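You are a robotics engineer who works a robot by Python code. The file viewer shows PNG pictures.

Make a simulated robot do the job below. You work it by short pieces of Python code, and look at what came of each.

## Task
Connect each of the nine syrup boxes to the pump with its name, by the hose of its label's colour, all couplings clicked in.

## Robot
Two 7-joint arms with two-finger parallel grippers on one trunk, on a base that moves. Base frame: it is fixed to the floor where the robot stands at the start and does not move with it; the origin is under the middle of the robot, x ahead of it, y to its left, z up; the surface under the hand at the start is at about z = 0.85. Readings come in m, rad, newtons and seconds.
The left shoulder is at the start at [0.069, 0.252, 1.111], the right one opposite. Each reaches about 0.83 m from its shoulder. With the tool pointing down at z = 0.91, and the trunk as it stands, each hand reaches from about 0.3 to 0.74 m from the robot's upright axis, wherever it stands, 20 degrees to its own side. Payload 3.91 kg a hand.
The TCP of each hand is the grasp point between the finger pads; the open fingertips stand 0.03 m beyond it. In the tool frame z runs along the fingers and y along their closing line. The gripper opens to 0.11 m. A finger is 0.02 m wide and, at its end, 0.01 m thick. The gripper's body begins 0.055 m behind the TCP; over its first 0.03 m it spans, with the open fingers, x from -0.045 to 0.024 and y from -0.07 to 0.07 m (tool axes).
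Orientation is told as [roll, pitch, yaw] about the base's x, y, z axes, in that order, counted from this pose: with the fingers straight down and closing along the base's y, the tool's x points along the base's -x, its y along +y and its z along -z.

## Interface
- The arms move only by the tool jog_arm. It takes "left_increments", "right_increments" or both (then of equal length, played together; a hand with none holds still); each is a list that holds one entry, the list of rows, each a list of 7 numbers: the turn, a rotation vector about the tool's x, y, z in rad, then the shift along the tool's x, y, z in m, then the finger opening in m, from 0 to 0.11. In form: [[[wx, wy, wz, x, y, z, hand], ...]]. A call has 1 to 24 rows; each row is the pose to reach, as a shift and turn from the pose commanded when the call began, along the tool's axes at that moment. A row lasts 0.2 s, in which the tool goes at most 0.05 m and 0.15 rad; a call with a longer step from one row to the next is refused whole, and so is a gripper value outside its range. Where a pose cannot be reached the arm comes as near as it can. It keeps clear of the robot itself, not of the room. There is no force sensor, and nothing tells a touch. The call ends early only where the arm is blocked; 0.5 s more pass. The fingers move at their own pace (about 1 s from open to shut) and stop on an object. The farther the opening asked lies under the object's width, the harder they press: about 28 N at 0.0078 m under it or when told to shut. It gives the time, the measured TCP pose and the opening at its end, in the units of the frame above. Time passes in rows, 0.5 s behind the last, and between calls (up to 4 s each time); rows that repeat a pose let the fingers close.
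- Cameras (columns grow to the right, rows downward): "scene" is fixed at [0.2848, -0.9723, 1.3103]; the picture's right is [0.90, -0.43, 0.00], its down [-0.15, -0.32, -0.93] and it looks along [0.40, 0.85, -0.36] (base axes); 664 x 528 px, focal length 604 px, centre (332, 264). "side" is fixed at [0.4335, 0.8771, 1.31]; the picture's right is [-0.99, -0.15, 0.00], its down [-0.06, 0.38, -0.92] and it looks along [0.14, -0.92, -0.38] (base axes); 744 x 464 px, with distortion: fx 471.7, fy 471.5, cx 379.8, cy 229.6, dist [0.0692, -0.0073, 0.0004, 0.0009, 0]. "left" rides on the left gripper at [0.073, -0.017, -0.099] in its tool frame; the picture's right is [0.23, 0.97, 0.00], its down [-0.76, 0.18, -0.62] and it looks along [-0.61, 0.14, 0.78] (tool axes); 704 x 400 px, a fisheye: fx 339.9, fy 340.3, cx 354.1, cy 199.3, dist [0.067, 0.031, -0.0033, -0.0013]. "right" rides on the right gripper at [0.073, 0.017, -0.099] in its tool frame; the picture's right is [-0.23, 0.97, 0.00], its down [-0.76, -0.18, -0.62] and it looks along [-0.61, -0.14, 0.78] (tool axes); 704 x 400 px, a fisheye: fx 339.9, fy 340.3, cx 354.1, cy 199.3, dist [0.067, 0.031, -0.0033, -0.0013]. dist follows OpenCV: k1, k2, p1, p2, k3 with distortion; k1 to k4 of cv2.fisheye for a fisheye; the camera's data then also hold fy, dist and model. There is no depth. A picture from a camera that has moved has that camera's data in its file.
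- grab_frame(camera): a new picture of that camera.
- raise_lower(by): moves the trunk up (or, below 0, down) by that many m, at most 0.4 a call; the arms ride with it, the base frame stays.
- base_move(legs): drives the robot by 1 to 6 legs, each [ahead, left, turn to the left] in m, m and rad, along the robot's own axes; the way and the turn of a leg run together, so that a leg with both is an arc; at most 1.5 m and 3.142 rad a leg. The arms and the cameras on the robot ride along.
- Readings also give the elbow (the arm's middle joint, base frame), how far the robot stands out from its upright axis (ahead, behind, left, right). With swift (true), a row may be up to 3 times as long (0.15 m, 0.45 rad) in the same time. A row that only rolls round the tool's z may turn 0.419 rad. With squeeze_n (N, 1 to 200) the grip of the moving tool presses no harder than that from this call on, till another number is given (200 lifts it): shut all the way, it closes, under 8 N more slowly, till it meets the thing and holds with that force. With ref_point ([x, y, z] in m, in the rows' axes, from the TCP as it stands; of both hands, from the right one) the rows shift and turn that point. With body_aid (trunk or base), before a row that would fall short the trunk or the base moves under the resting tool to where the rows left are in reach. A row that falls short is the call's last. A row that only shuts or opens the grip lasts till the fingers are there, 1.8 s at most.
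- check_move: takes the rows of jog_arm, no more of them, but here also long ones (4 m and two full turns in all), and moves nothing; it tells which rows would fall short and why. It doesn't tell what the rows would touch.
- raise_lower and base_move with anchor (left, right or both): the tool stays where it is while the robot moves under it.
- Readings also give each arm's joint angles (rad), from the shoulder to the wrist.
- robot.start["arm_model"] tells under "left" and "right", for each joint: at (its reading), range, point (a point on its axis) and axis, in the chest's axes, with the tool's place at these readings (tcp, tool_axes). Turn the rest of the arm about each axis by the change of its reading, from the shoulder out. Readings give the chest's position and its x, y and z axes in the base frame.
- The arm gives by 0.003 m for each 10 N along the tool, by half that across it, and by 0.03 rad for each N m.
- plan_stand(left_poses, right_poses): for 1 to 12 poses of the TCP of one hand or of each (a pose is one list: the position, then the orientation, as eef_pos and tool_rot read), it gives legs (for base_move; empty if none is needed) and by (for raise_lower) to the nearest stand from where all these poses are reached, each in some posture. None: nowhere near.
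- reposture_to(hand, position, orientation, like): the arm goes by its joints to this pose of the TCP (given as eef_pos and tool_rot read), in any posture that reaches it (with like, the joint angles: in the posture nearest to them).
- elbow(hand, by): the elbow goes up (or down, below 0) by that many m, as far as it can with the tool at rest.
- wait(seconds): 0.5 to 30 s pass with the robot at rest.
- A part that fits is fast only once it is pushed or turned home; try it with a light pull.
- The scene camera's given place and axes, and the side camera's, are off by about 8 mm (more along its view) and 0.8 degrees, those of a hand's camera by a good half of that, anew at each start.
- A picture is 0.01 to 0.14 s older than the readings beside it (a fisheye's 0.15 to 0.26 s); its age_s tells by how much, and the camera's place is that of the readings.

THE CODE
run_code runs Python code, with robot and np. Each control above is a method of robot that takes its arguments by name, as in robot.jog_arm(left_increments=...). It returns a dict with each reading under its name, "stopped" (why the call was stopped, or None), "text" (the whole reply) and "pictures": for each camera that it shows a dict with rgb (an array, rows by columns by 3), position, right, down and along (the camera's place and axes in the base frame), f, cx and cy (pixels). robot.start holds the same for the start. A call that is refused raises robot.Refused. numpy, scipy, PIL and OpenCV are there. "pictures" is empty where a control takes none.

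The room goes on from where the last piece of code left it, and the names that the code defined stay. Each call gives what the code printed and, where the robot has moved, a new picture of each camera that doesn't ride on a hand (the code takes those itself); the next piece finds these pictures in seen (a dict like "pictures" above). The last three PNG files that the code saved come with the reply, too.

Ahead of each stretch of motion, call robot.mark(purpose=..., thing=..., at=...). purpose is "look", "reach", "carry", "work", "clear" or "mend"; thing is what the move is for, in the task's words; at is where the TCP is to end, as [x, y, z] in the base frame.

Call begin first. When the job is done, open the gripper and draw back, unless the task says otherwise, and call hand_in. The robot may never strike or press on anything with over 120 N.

Request:
begin()

```text
The code runs in /workdir/runs/start0.
clock: 0.0
left_eef_pos: [0.5011, 0.1645, 1.2004]
left_tool_rot: [0.001, 0.0, 0.001]
left_grip_width: 0.11
left_joint angles: [2.529, 0.508, -1.382, 1.436, 1.943, -2.011, 1.052]
left_elbow: [0.3411, 0.3895, 1.2498]
right_eef_pos: [0.4291, -0.2542, 1.2125]
right_tool_rot: [0.0, 0.0, 0.0]
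right_grip_width: 0.1102
right_joint angles: [2.7, 0.819, -1.492, 1.719, 2.112, -2.011, 1.04]
right_elbow: [0.2669, -0.4725, 1.2593]
trunk travel left (down, up): [-0.375, 0.139]
robot x, y, heading: [0.0039, 0.0011, -0.002]
stands out: [0.551, 0.3, 0.462, 0.544]
chest position: [0.0518, 0.0007, 1.1209]
chest axes: [[0.8749, 0.0, -0.4843], [0.0, 1.0, 0.0], [0.4843, 0.0, 0.8749]]
at 0 s; pictures: scene, side
```

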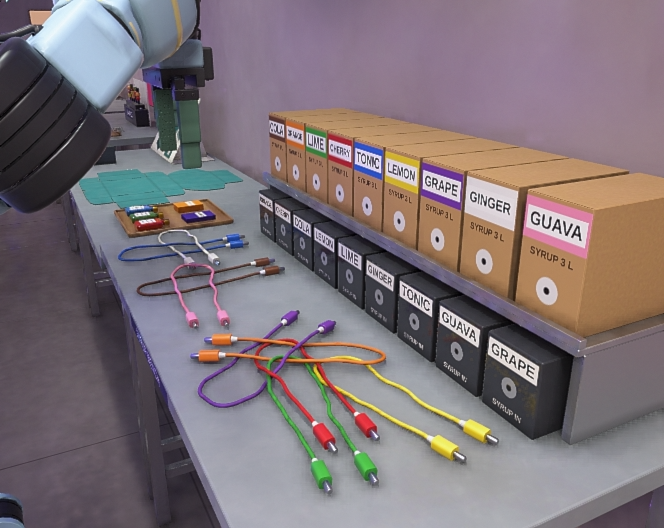

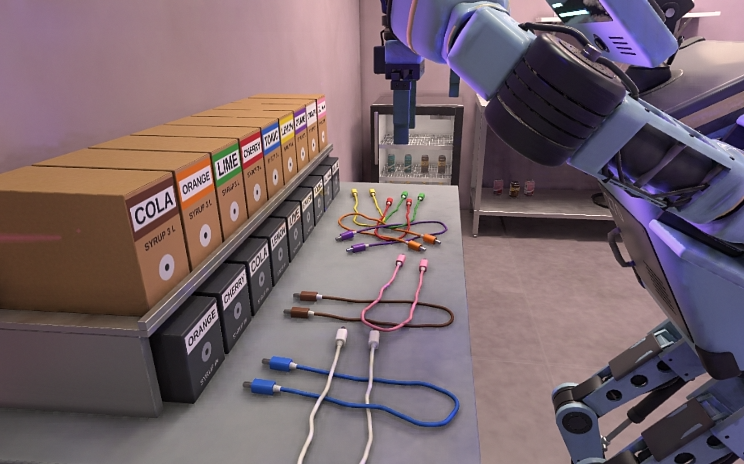

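```python
import json, cv2
from PIL import Image
print(robot.start.keys())
for k,v in robot.start.items():
    if k not in ('pictures','text'): print(k, v)
P={}
for c in ['scene','side','left','right']:
    r=robot.grab_frame(camera=c)
    p=r['pictures'][c]; P[c]=p
    print(c,{k:v for k,v in p.items() if k!='rgb'})
def save(img,name,s=1,box=None):
    a=np.asarray(img)
    if box: a=a[box[1]:box[3],box[0]:box[2]]
    a=cv2.resize(a,None,fx=s,fy=s,interpolation=cv2.INTER_CUBIC)
    Image.fromarray(a).save(name)
save(P['left']['rgb'],'l.png',2);save(P['right']['rgb'],'r.png',2);save(P['scene']['rgb'],'s.png',2.5)
```

```text
dict_keys(['stopped', 'text', 'clock', 'left_eef_pos', 'left_tool_rot', 'left_grip_width', 'left_joint angles', 'left_elbow', 'right_eef_pos', 'right_tool_rot', 'right_grip_width', 'right_joint angles', 'right_elbow', 'trunk travel left (down, up)', 'robot x, y, heading', 'stands out', 'chest position', 'chest axes', 'pictures', 'arm_model'])
stopped None
clock 0.0
left_eef_pos [0.5011, 0.1645, 1.2004]
left_tool_rot [0.001, 0.0, 0.001]
left_grip_width 0.11
left_joint angles [2.529, 0.508, -1.382, 1.436, 1.943, -2.011, 1.052]
left_elbow [0.3411, 0.3895, 1.2498]
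right_eef_pos [0.4291, -0.2542, 1.2125]
right_tool_rot [0.0, 0.0, 0.0]
right_grip_width 0.1102
right_joint angles [2.7, 0.819, -1.492, 1.719, 2.112, -2.011, 1.04]
right_elbow [0.2669, -0.4725, 1.2593]
trunk travel left (down, up) [-0.375, 0.139]
robot x, y, heading [0.0039, 0.0011, -0.002]
stands out [0.551, 0.3, 0.462, 0.544]
chest position [0.0518, 0.0007, 1.1209]
chest axes [[0.8749, 0.0, -0.4843], [0.0, 1.0, 0.0], [0.4843, 0.0, 0.8749]]
arm_model {'left': {'at': [2.52933, 0.50859, -1.38195, 1.4371, 1.9422, -2.0101, 1.05226], 'range': [[-1.15192, 2.96706], [-0.40143, 2.56563], [-2.56563, 2.56563], [0.03491, 2.51327], [-2.86234, 2.86234], [-2.00713, 2.00713], [-3.00197, 3.00197]], 'point': [[0.02, 0.182, 0.0], [0.02, 0.252, 0.0], [0.0701, 0.3006, 0.0714], [0.1907, 0.3883, 0.2528], [0.2235, 0.329, 0.3301], [0.2627, 0.165, 0.4534], [0.2893, 0.165, 0.4053]], 'axis': [[0.0, -1.0, 0.0], [-0.8183, 0.0, 0.5747], [-0.502, -0.487, -0.7148], [0.8563, -0.1639, -0.4898], [-0.1872, 0.7853, -0.5901], [-0.7593, -0.4968, -0.4204], [-0.4845, 0.0003, 0.8748]], 'slides': [False, False, False, False, False, False, False], 'tcp': [0.3547, 0.1649, 0.2872], 'tool_axes': [[-0.8748, -0.0013, -0.4845], [-0.001, 1.0, -0.0009], [0.4845, -0.0003, -0.8748]]}, 'right': {'at': [2.70055, 0.81908, -1.49243, 1.71828, 2.11237, -2.0101, 1.04057], 'range': [[-1.15192, 2.96706], [-0.40143, 2.56563], [-2.56563, 2.56563], [0.03491, 2.51327], [-2.86234, 2.86234], [-2.00713, 2.00713], [-3.00197, 3.00197]], 'point': [[0.02, -0.182, 0.0], [0.02, -0.252, 0.0], [0.0491, -0.3249, 0.0617], [0.1242, -0.4747, 0.2263], [0.1531, -0.4166, 0.306], [0.1937, -0.2535, 0.43], [0.2204, -0.2535, 0.3819]], 'axis': [[0.0, -1.0, 0.0], [0.9043, 0.0, -0.4269], [0.2915, -0.7305, 0.6175], [-0.9259, -0.0535, 0.3738], [0.1946, 0.7808, 0.5937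], [0.7546, -0.5059, 0.4179], [0.4844, -0.0001, -0.8748]], 'slides': [False, False, False, False, False, False, False], 'tcp': [0.2858, -0.2535, 0.2638], 'tool_axes': [[-0.8748, 0.0001, -0.4844], [0.0002, 1.0, 0.0], [0.4844, -0.0001, -0.8748]]}}
scene {'position': array([ 0.2848, -0.9723,  1.3103]), 'right': array([ 0.9047, -0.426 ,  0.    ]), 'down': array([-0.1515, -0.3217, -0.9346]), 'along': array([ 0.3982,  0.8456, -0.3556]), 'f': 604.2, 'cx': 332.0, 'cy': 264.0, 'age_s': 0.077}
side {'position': array([0.4335, 0.8771, 1.31  ]), 'right': array([-0.9892, -0.1463,  0.    ]), 'down': array([-0.0556,  0.3761, -0.9249]), 'along': array([ 0.1353, -0.915 , -0.3801]), 'f': 471.7, 'cx': 379.8, 'cy': 229.6, 'fy': 471.5, 'dist': array([ 0.0692, -0.0073,  0.0004,  0.0009,  0.    ]), 'model': 'radial', 'age_s': 0.069}
left {'position': array([0.4263, 0.1485, 1.299 ]), 'right': array([-2.280e-01,  9.736e-01,  1.000e-04]), 'down': array([0.7605, 0.1781, 0.6243]), 'along': array([ 0.6079,  0.1424, -0.7812]), 'f': 339.9, 'cx': 354.1, 'cy': 199.3, 'fy': 340.3, 'dist': array([ 0.067 ,  0.031 , -0.0033, -0.0013]), 'model': 'fisheye', 'age_s': 0.231}
right {'position': array([ 0.3564, -0.237 ,  1.3122]), 'right': array([ 0.227 ,  0.9739, -0.001 ]), 'down': array([ 0.7609, -0.1767,  0.6243]), 'along': array([ 0.6079, -0.1426, -0.7812]), 'f': 339.9, 'cx': 354.1, 'cy': 199.3, 'fy': 340.3, 'dist': array([ 0.067 ,  0.031 , -0.0033, -0.0013]), 'model': 'fisheye', 'age_s': 0.198}
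at 0 s; pictures: l.png, r.png, s.png
```

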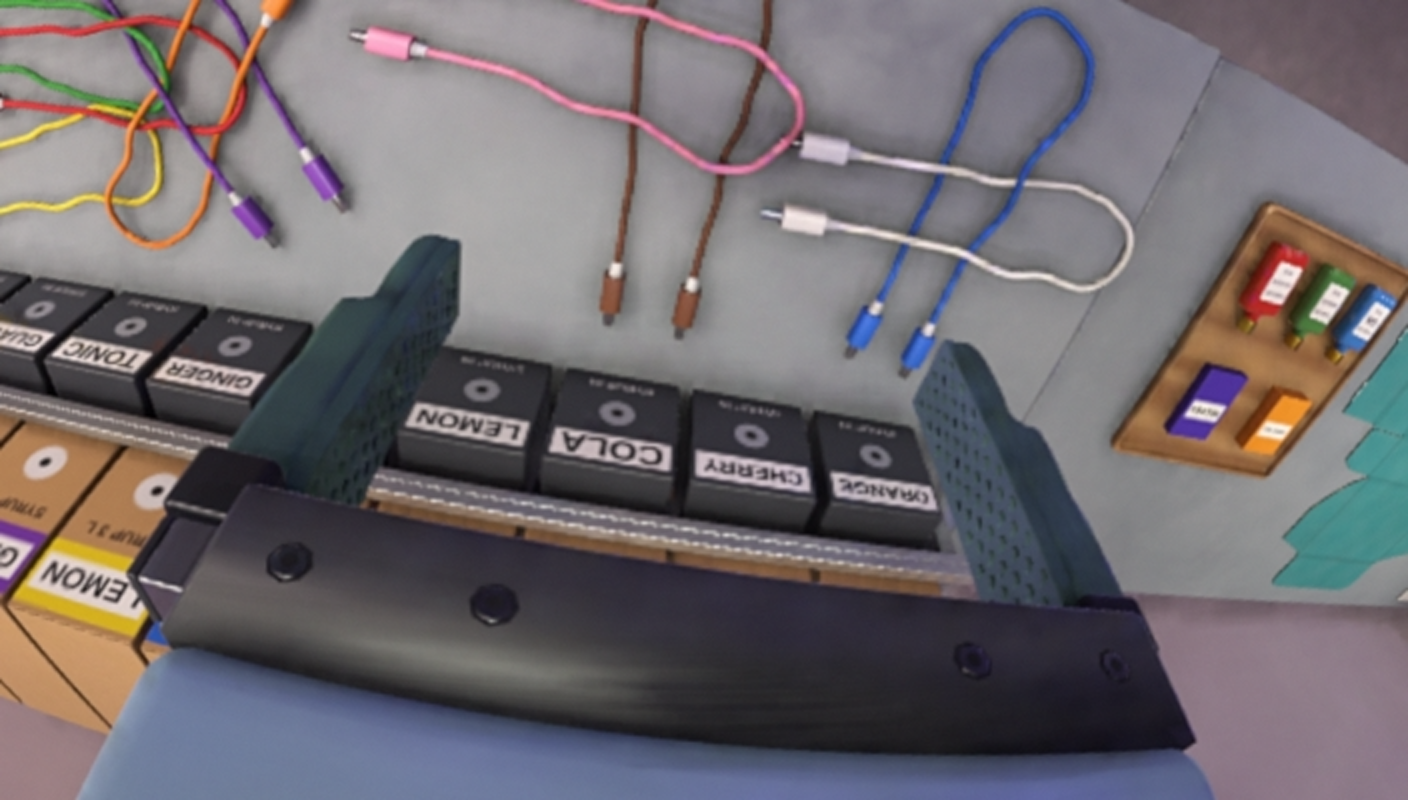

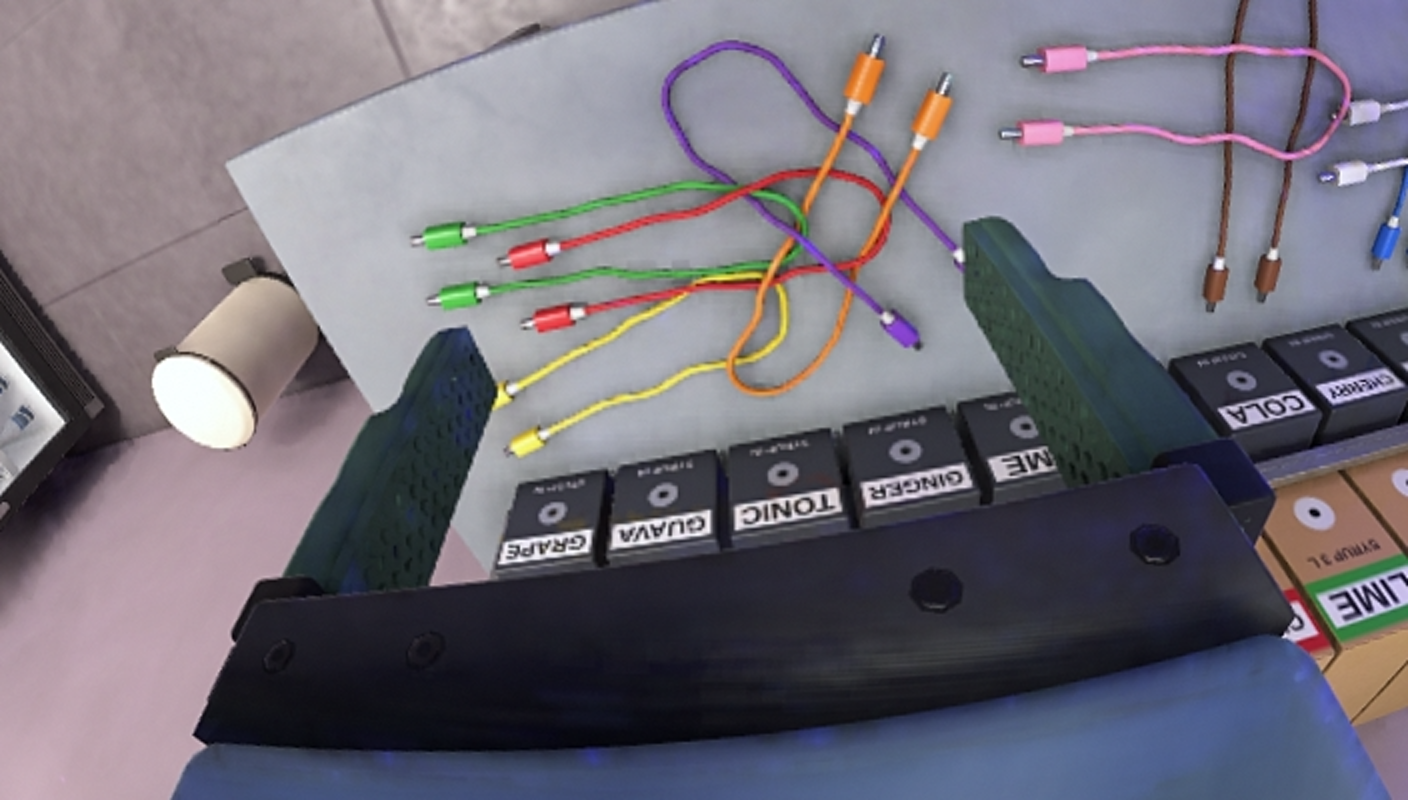

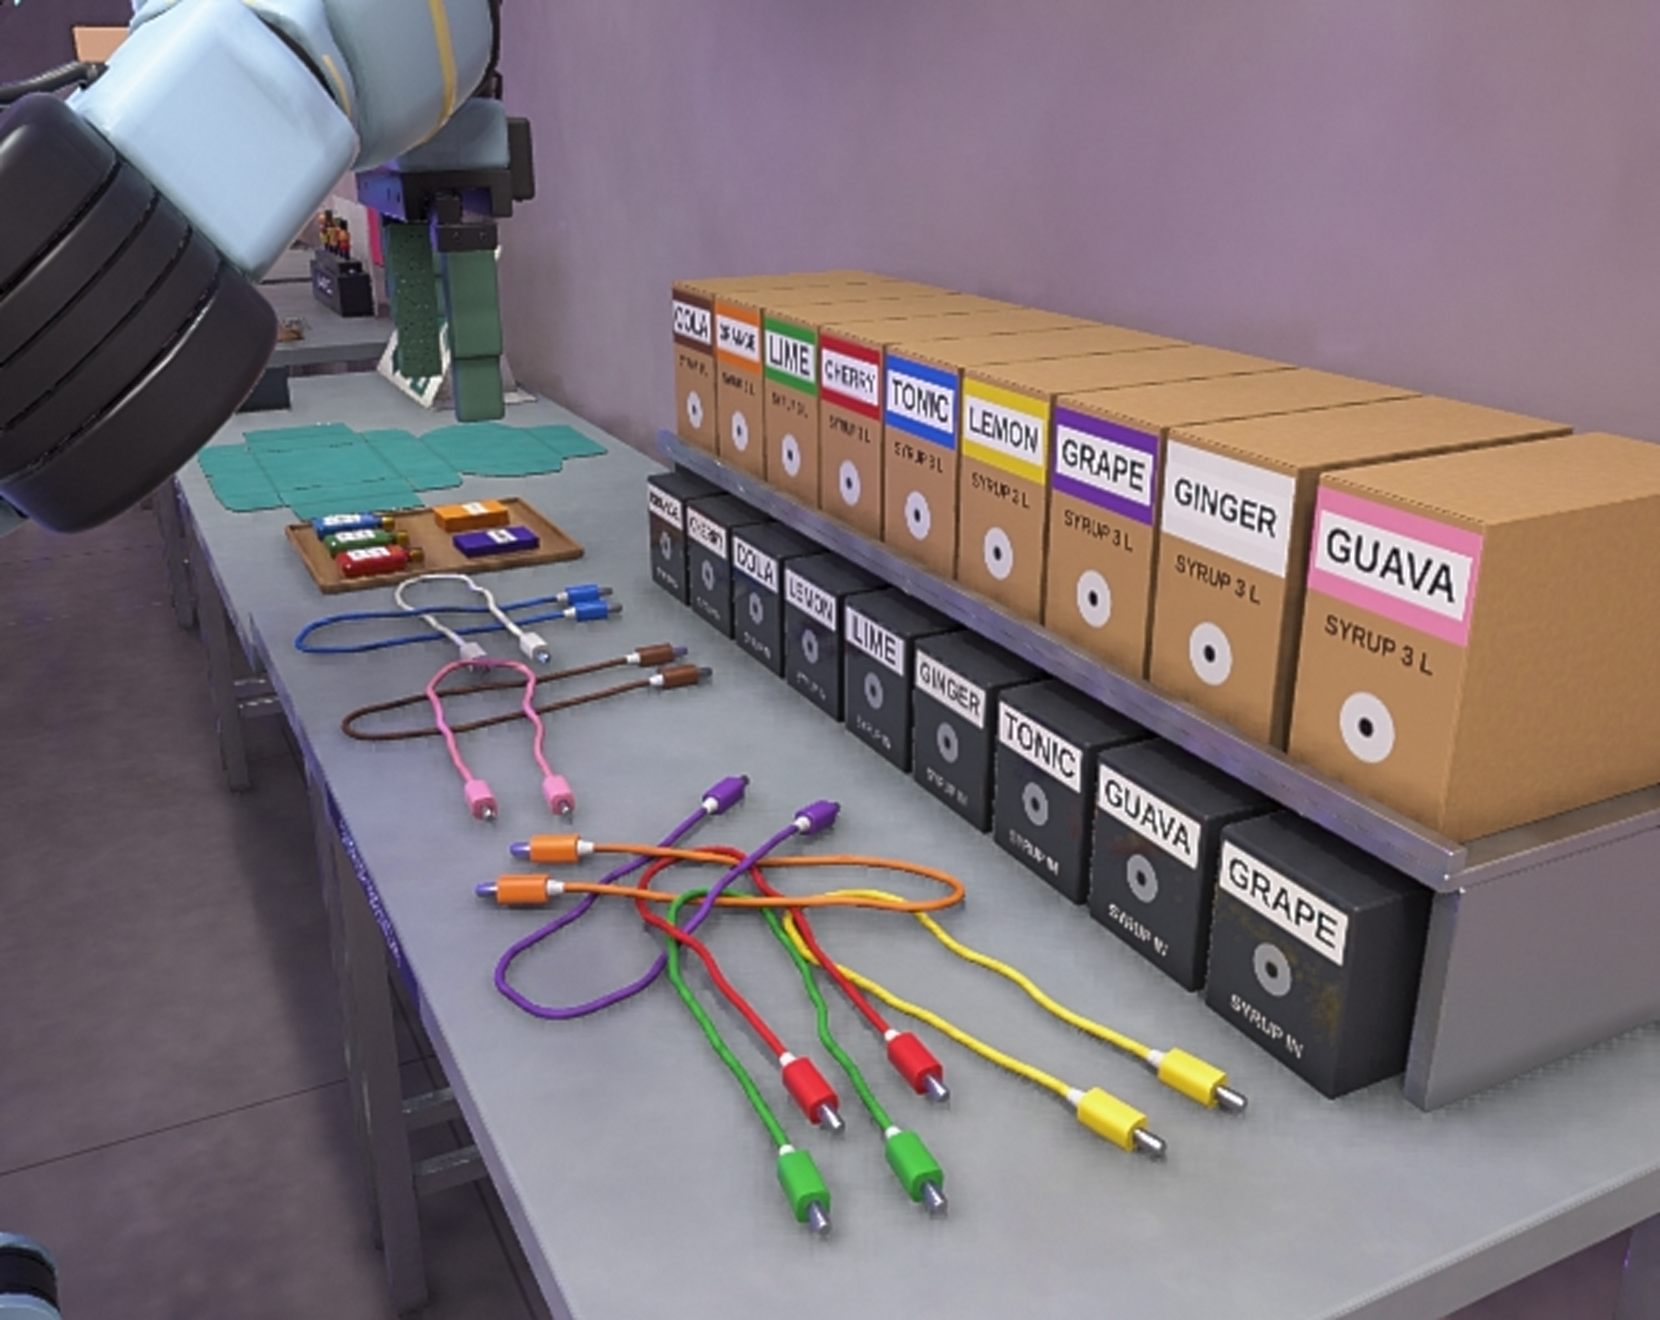

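```python
save(P['side']['rgb'],'a.png',4,(100,70,480,464))
save(P['right']['rgb'],'b.png',6,(300,0,520,210))
save(P['scene']['rgb'],'c.png',7,(180,295,400,420))
```

```text
at 0 s; pictures: a.png, b.png, c.png
```

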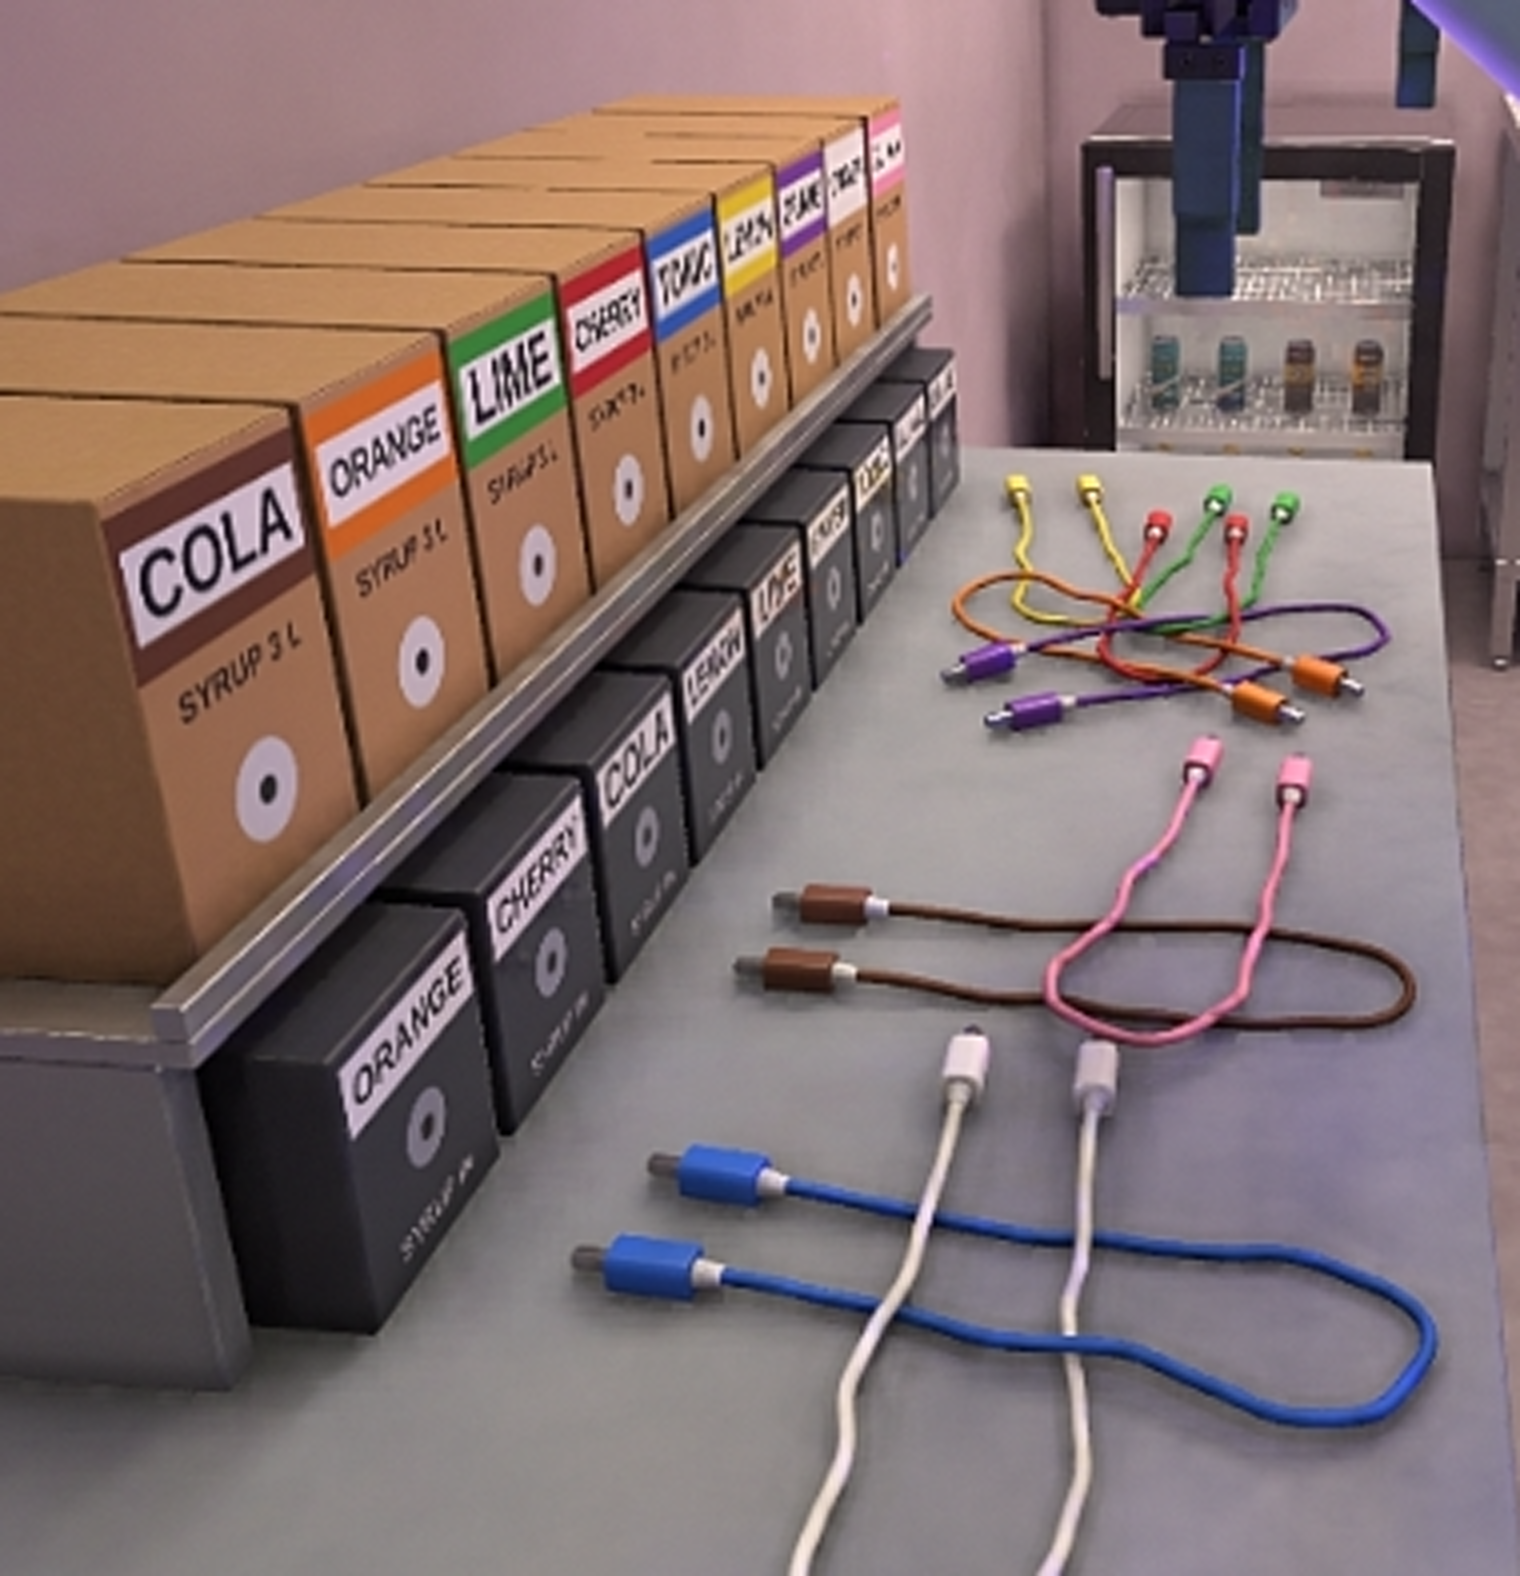

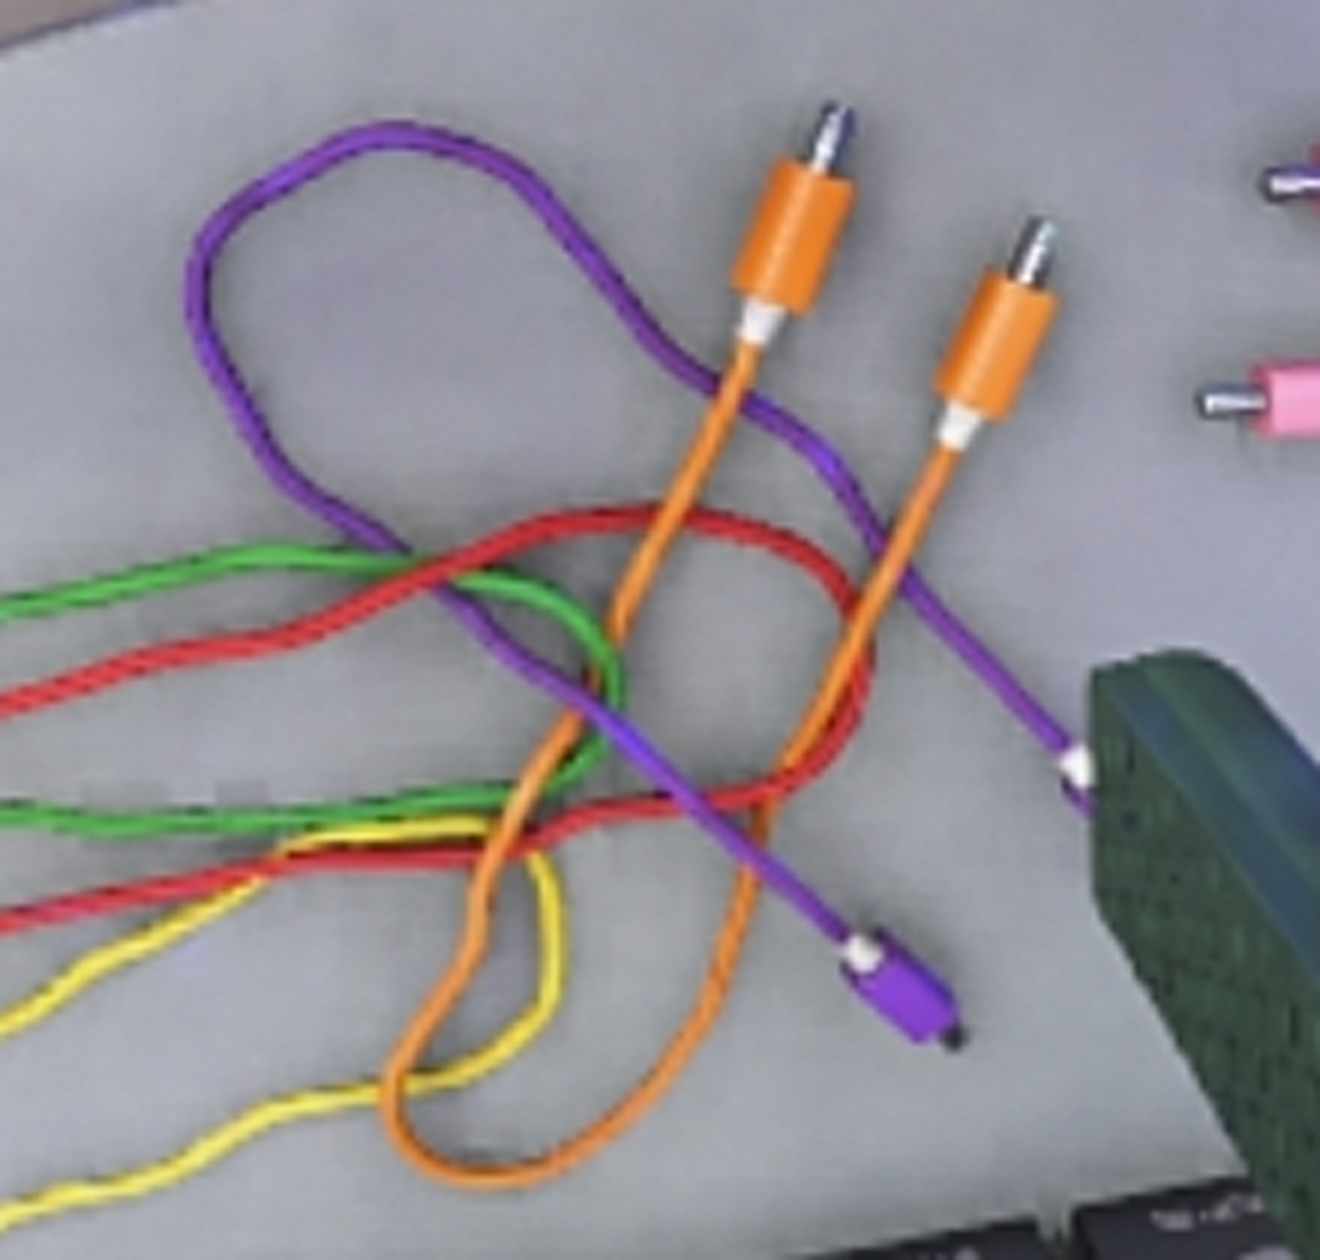

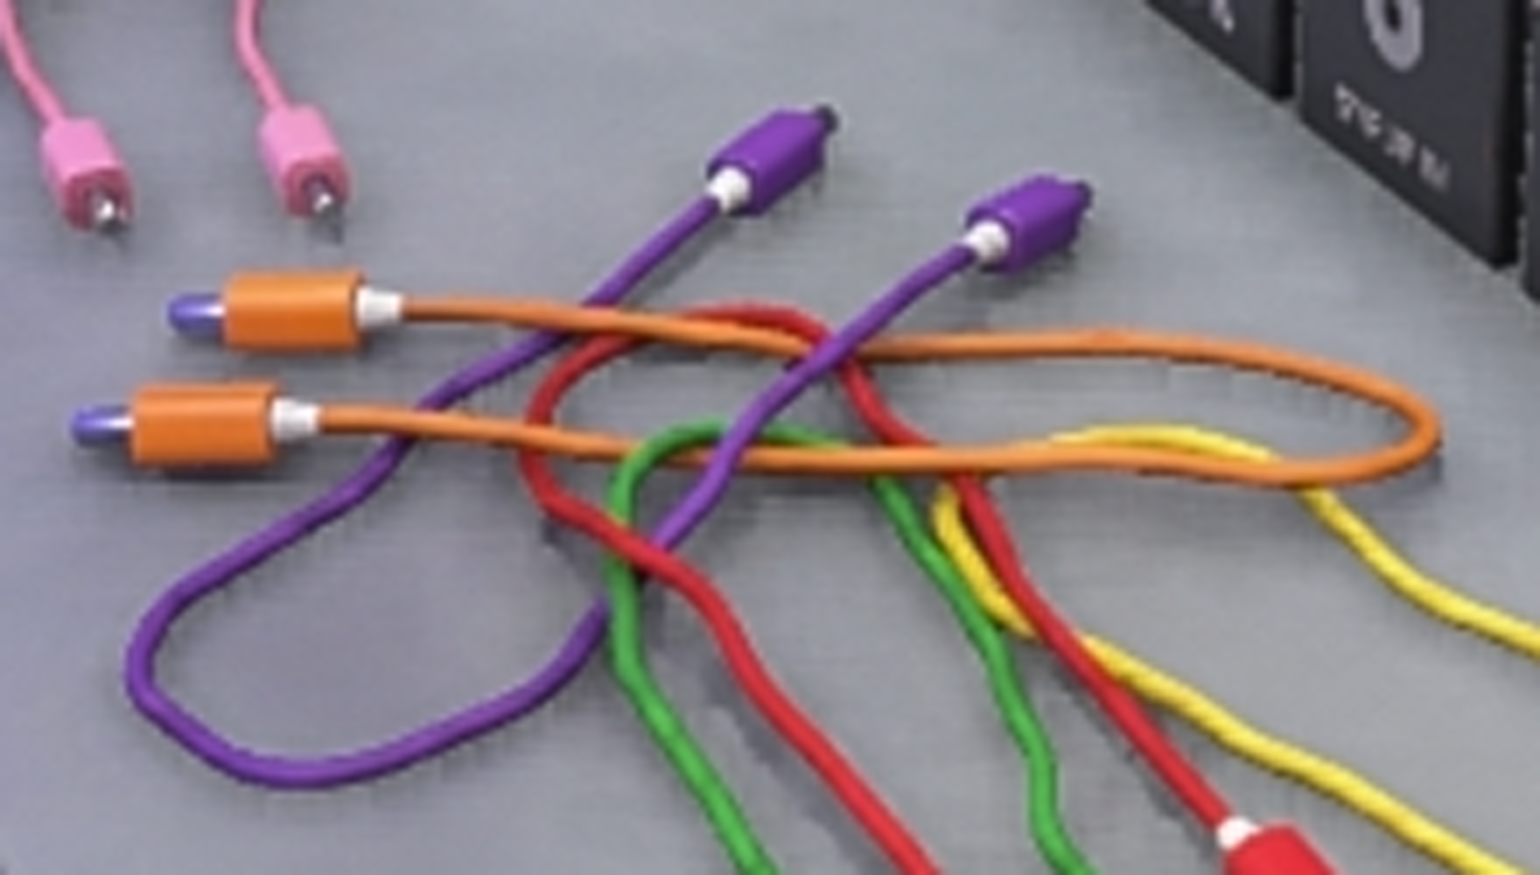

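```python
from scipy.spatial.transform import Rotation as Rot
from scipy.optimize import least_squares
def camR(p): 
    R=np.array([p['right'],p['down'],p['along']]).T
    u,s,vt=np.linalg.svd(R); return u@vt
def projc(p,Xc):
    Xc=np.atleast_2d(Xc); f=p['f']; fy=p.get('fy',f); m=p.get('model')
    if m=='fisheye':
        r=np.hypot(Xc[:,0],Xc[:,1])+1e-12; th=np.arctan2(r,Xc[:,2]); k=p['dist']
        td=th*(1+k[0]*th**2+k[1]*th**4+k[2]*th**6+k[3]*th**8)
        x=Xc[:,0]/r*td; y=Xc[:,1]/r*td
    else:
        x=Xc[:,0]/Xc[:,2]; y=Xc[:,1]/Xc[:,2]
        if m=='radial':
            k1,k2,p1,p2,k3=p['dist']; r2=x*x+y*y; g=1+k1*r2+k2*r2**2+k3*r2**3
            x,y=x*g+2*p1*x*y+p2*(r2+2*x*x), y*g+p1*(r2+2*y*y)+2*p2*x*y
    return np.c_[f*x+p['cx'],fy*y+p['cy']]
def proj(p,X):
    return projc(p,(np.atleast_2d(X)-p['position'])@camR(p))
def rayc(p,uv):
    uv=np.atleast_2d(np.array(uv,float)); f=p['f']; fy=p.get('fy',f); m=p.get('model')
    x=(uv[:,0]-p['cx'])/f; y=(uv[:,1]-p['cy'])/fy
    if m=='fisheye':
        td=np.hypot(x,y)+1e-12; th=td.copy(); k=p['dist']
        for _ in range(30): th=th-(th*(1+k[0]*th**2+k[1]*th**4+k[2]*th**6+k[3]*th**8)-td)/(1+3*k[0]*th**2+5*k[1]*th**4+7*k[2]*th**6+9*k[3]*th**8)
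        d=np.c_[x/td*np.sin(th),y/td*np.sin(th),np.cos(th)]
    else:
        if m=='radial':
            K=np.array([[f,0,p['cx']],[0,fy,p['cy']],[0,0,1]])
            xy=cv2.undistortPointsIter(uv.reshape(-1,1,2),K,np.array(p['dist']),None,None,(3,50,1e-10)).reshape(-1,2); x,y=xy.T
        d=np.c_[x,y,np.ones(len(x))]; d/=np.linalg.norm(d,axis=1)[:,None]
    return d
def ray(p,uv): return rayc(p,uv)@camR(p).T
def onz(p,uv,z):
    d=ray(p,uv); return p['position']+d*((z-p['position'][2])/d[:,2])[:,None]
def tri(obs):
    A=np.zeros((3,3));b=np.zeros(3)
    for p,uv in obs:
        d=ray(p,uv)[0]; M=np.eye(3)-np.outer(d,d); A+=M; b+=M@p['position']
    X=np.linalg.solve(A,b)
    return X,[np.round(proj(p,X)[0]-uv,1) for p,uv in obs]
np.set_printoptions(precision=4,suppress=True,linewidth=160)
BOX=['COLA','ORANGE','LIME','CHERRY','TONIC','LEMON','GRAPE','GINGER','GUAVA']
PUMP=['ORANGE','CHERRY','COLA','LEMON','LIME','GINGER','TONIC','GUAVA','GRAPE']
def up(uv,s,o=(0,0)): return (np.array(uv,float)+.5)/s-.5+np.array(o)
O={}
O['scene']={**{'b'+n:up(u,2.5) for n,u in zip(BOX,[(695,409),(740,430),(791,455),(849,483),(918,516),(997,553),(1093,599),(1210,654),(1366,728)])},
 **{'p'+n:up(u,2.5) for n,u in zip(PUMP,[(666,545),(708,574),(756,607),(811,646),(874,691),(948,743),(1035,803),(1142,878),(1273,969)])}}
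O['side']={**{'b'+n:up(u,4,(100,70)) for n,u in zip(BOX,[(268,789),(422,661),(538,565),(629,489),(702,428),(761,378),(812,336),(855,299),(893,267)])},
 **{'p'+n:up(u,4,(100,70)) for n,u in zip(PUMP,[(426,1126),(550,962),(646,835),(722,736),(784,655),(834,589),(877,535),(913,488),(945,448)])}}
O['left']={k:up(u,2) for k,u in {'pORANGE':(876,455),'pCHERRY':(751,435),'pCOLA':(618,413),'pLEMON':(482,390),'pGINGER':(234,346),'pTONIC':(131,327),'pGUAVA':(43,310),'bGRAPE':(45,462),'bLEMON':(157,491)}.items()}
O['right']={k:up(u,2) for k,u in {'pGRAPE':(552,512),'pGUAVA':(663,494),'pTONIC':(783,473),'pGINGER':(906,451),'pLIME':(1024,427),'pCOLA':(1241,380),'pCHERRY':(1332,359),'bCHERRY':(1314,513)}.items()}
for k in O['scene']:
    print(k,*tri([(P[c],O[c][k]) for c in O if k in O[c]]))
```

```text
bCOLA [0.7803 0.3752 1.0281] [array([ 1.4, -2.2]), array([3.3, 3.8])]
bORANGE [0.7834 0.2692 1.0281] [array([ 1.4, -2.3]), array([2.6, 3.2])]
bLIME [0.7863 0.1629 1.0275] [array([ 1.5, -2.5]), array([2.2, 2.9])]
bCHERRY [0.781  0.1072 1.037 ] [array([-12.8, -12.5]), array([-5.1,  6.5]), array([-19.9,   2.3])]
bTONIC [ 0.7916 -0.0503  1.0274] [array([ 1.8, -3. ]), array([1.7, 2.4])]
bLEMON [ 0.7954 -0.1557  1.0301] [array([ 2.9, -4.5]), array([1. , 1.2]), array([ 1.4, -3.6])]
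bGRAPE [ 0.7978 -0.2615  1.0297] [array([ 2.8, -4.8]), array([0.6, 1.3]), array([ 0.9, -3.1])]
bGINGER [ 0.7986 -0.3687  1.0286] [array([ 2.2, -3.7]), array([1.2, 1.9])]
bGUAVA [ 0.8017 -0.4814  1.0284] [array([ 2.5, -4.1]), array([1. , 1.7])]
pORANGE [0.7502 0.3676 0.9006] [array([ 4.1, -2.7]), array([2.1, 0.2]), array([ 2.6, -5.2])]
pCHERRY [0.7543 0.2612 0.9012] [array([ 4.9, -2.9]), array([ 1. , -0.3]), array([ 1.4, -4.3]), array([ 0.9, -2.7])]
pCOLA [0.7564 0.1562 0.9016] [array([ 4.5, -3.1]), array([0.6, 0.2]), array([ 0.5, -4.1]), array([ 1.1, -2.6])]
pLEMON [0.7572 0.0521 0.901 ] [array([ 3.4, -3.5]), array([0.8, 0.8]), array([ 1.2, -4.7])]
pLIME [ 0.7588 -0.0573  0.9003] [array([ 4. , -2.8]), array([1.3, 0.5]), array([ 0.5, -3.7])]
pGINGER [ 0.763  -0.1606  0.9009] [array([ 4.4, -3.9]), array([0.1, 0.3]), array([-0.2, -3.3]), array([ 0.8, -2.6])]
pTONIC [ 0.765  -0.2653  0.9004] [array([ 4.4, -3.3]), array([-0.,  0.]), array([-0.6, -3.1]), array([ 1.5, -2.3])]
pGUAVA [ 0.768  -0.3708  0.899 ] [array([ 4.5, -3. ]), array([-0.2,  0.1]), array([-1.6, -2.7]), array([ 2.1, -2.4])]
pGRAPE [ 0.7677 -0.4778  0.8992] [array([ 3.8, -1.9]), array([ 0.5, -0.5]), array([ 1.2, -2.8])]
at 0 s; pictures: none, as the robot has not moved
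```

```python
O['right']['bLIME']=O['right'].pop('bCHERRY')
save(P['right']['rgb'],'a.png',9,(195,100,315,240))
save(P['scene']['rgb'],'b.png',7,(295,400,510,505))
save(P['left']['rgb'],'c.png',8,(285,55,485,200))
```

```text
at 0 s; pictures: a.png, b.png, c.png
```

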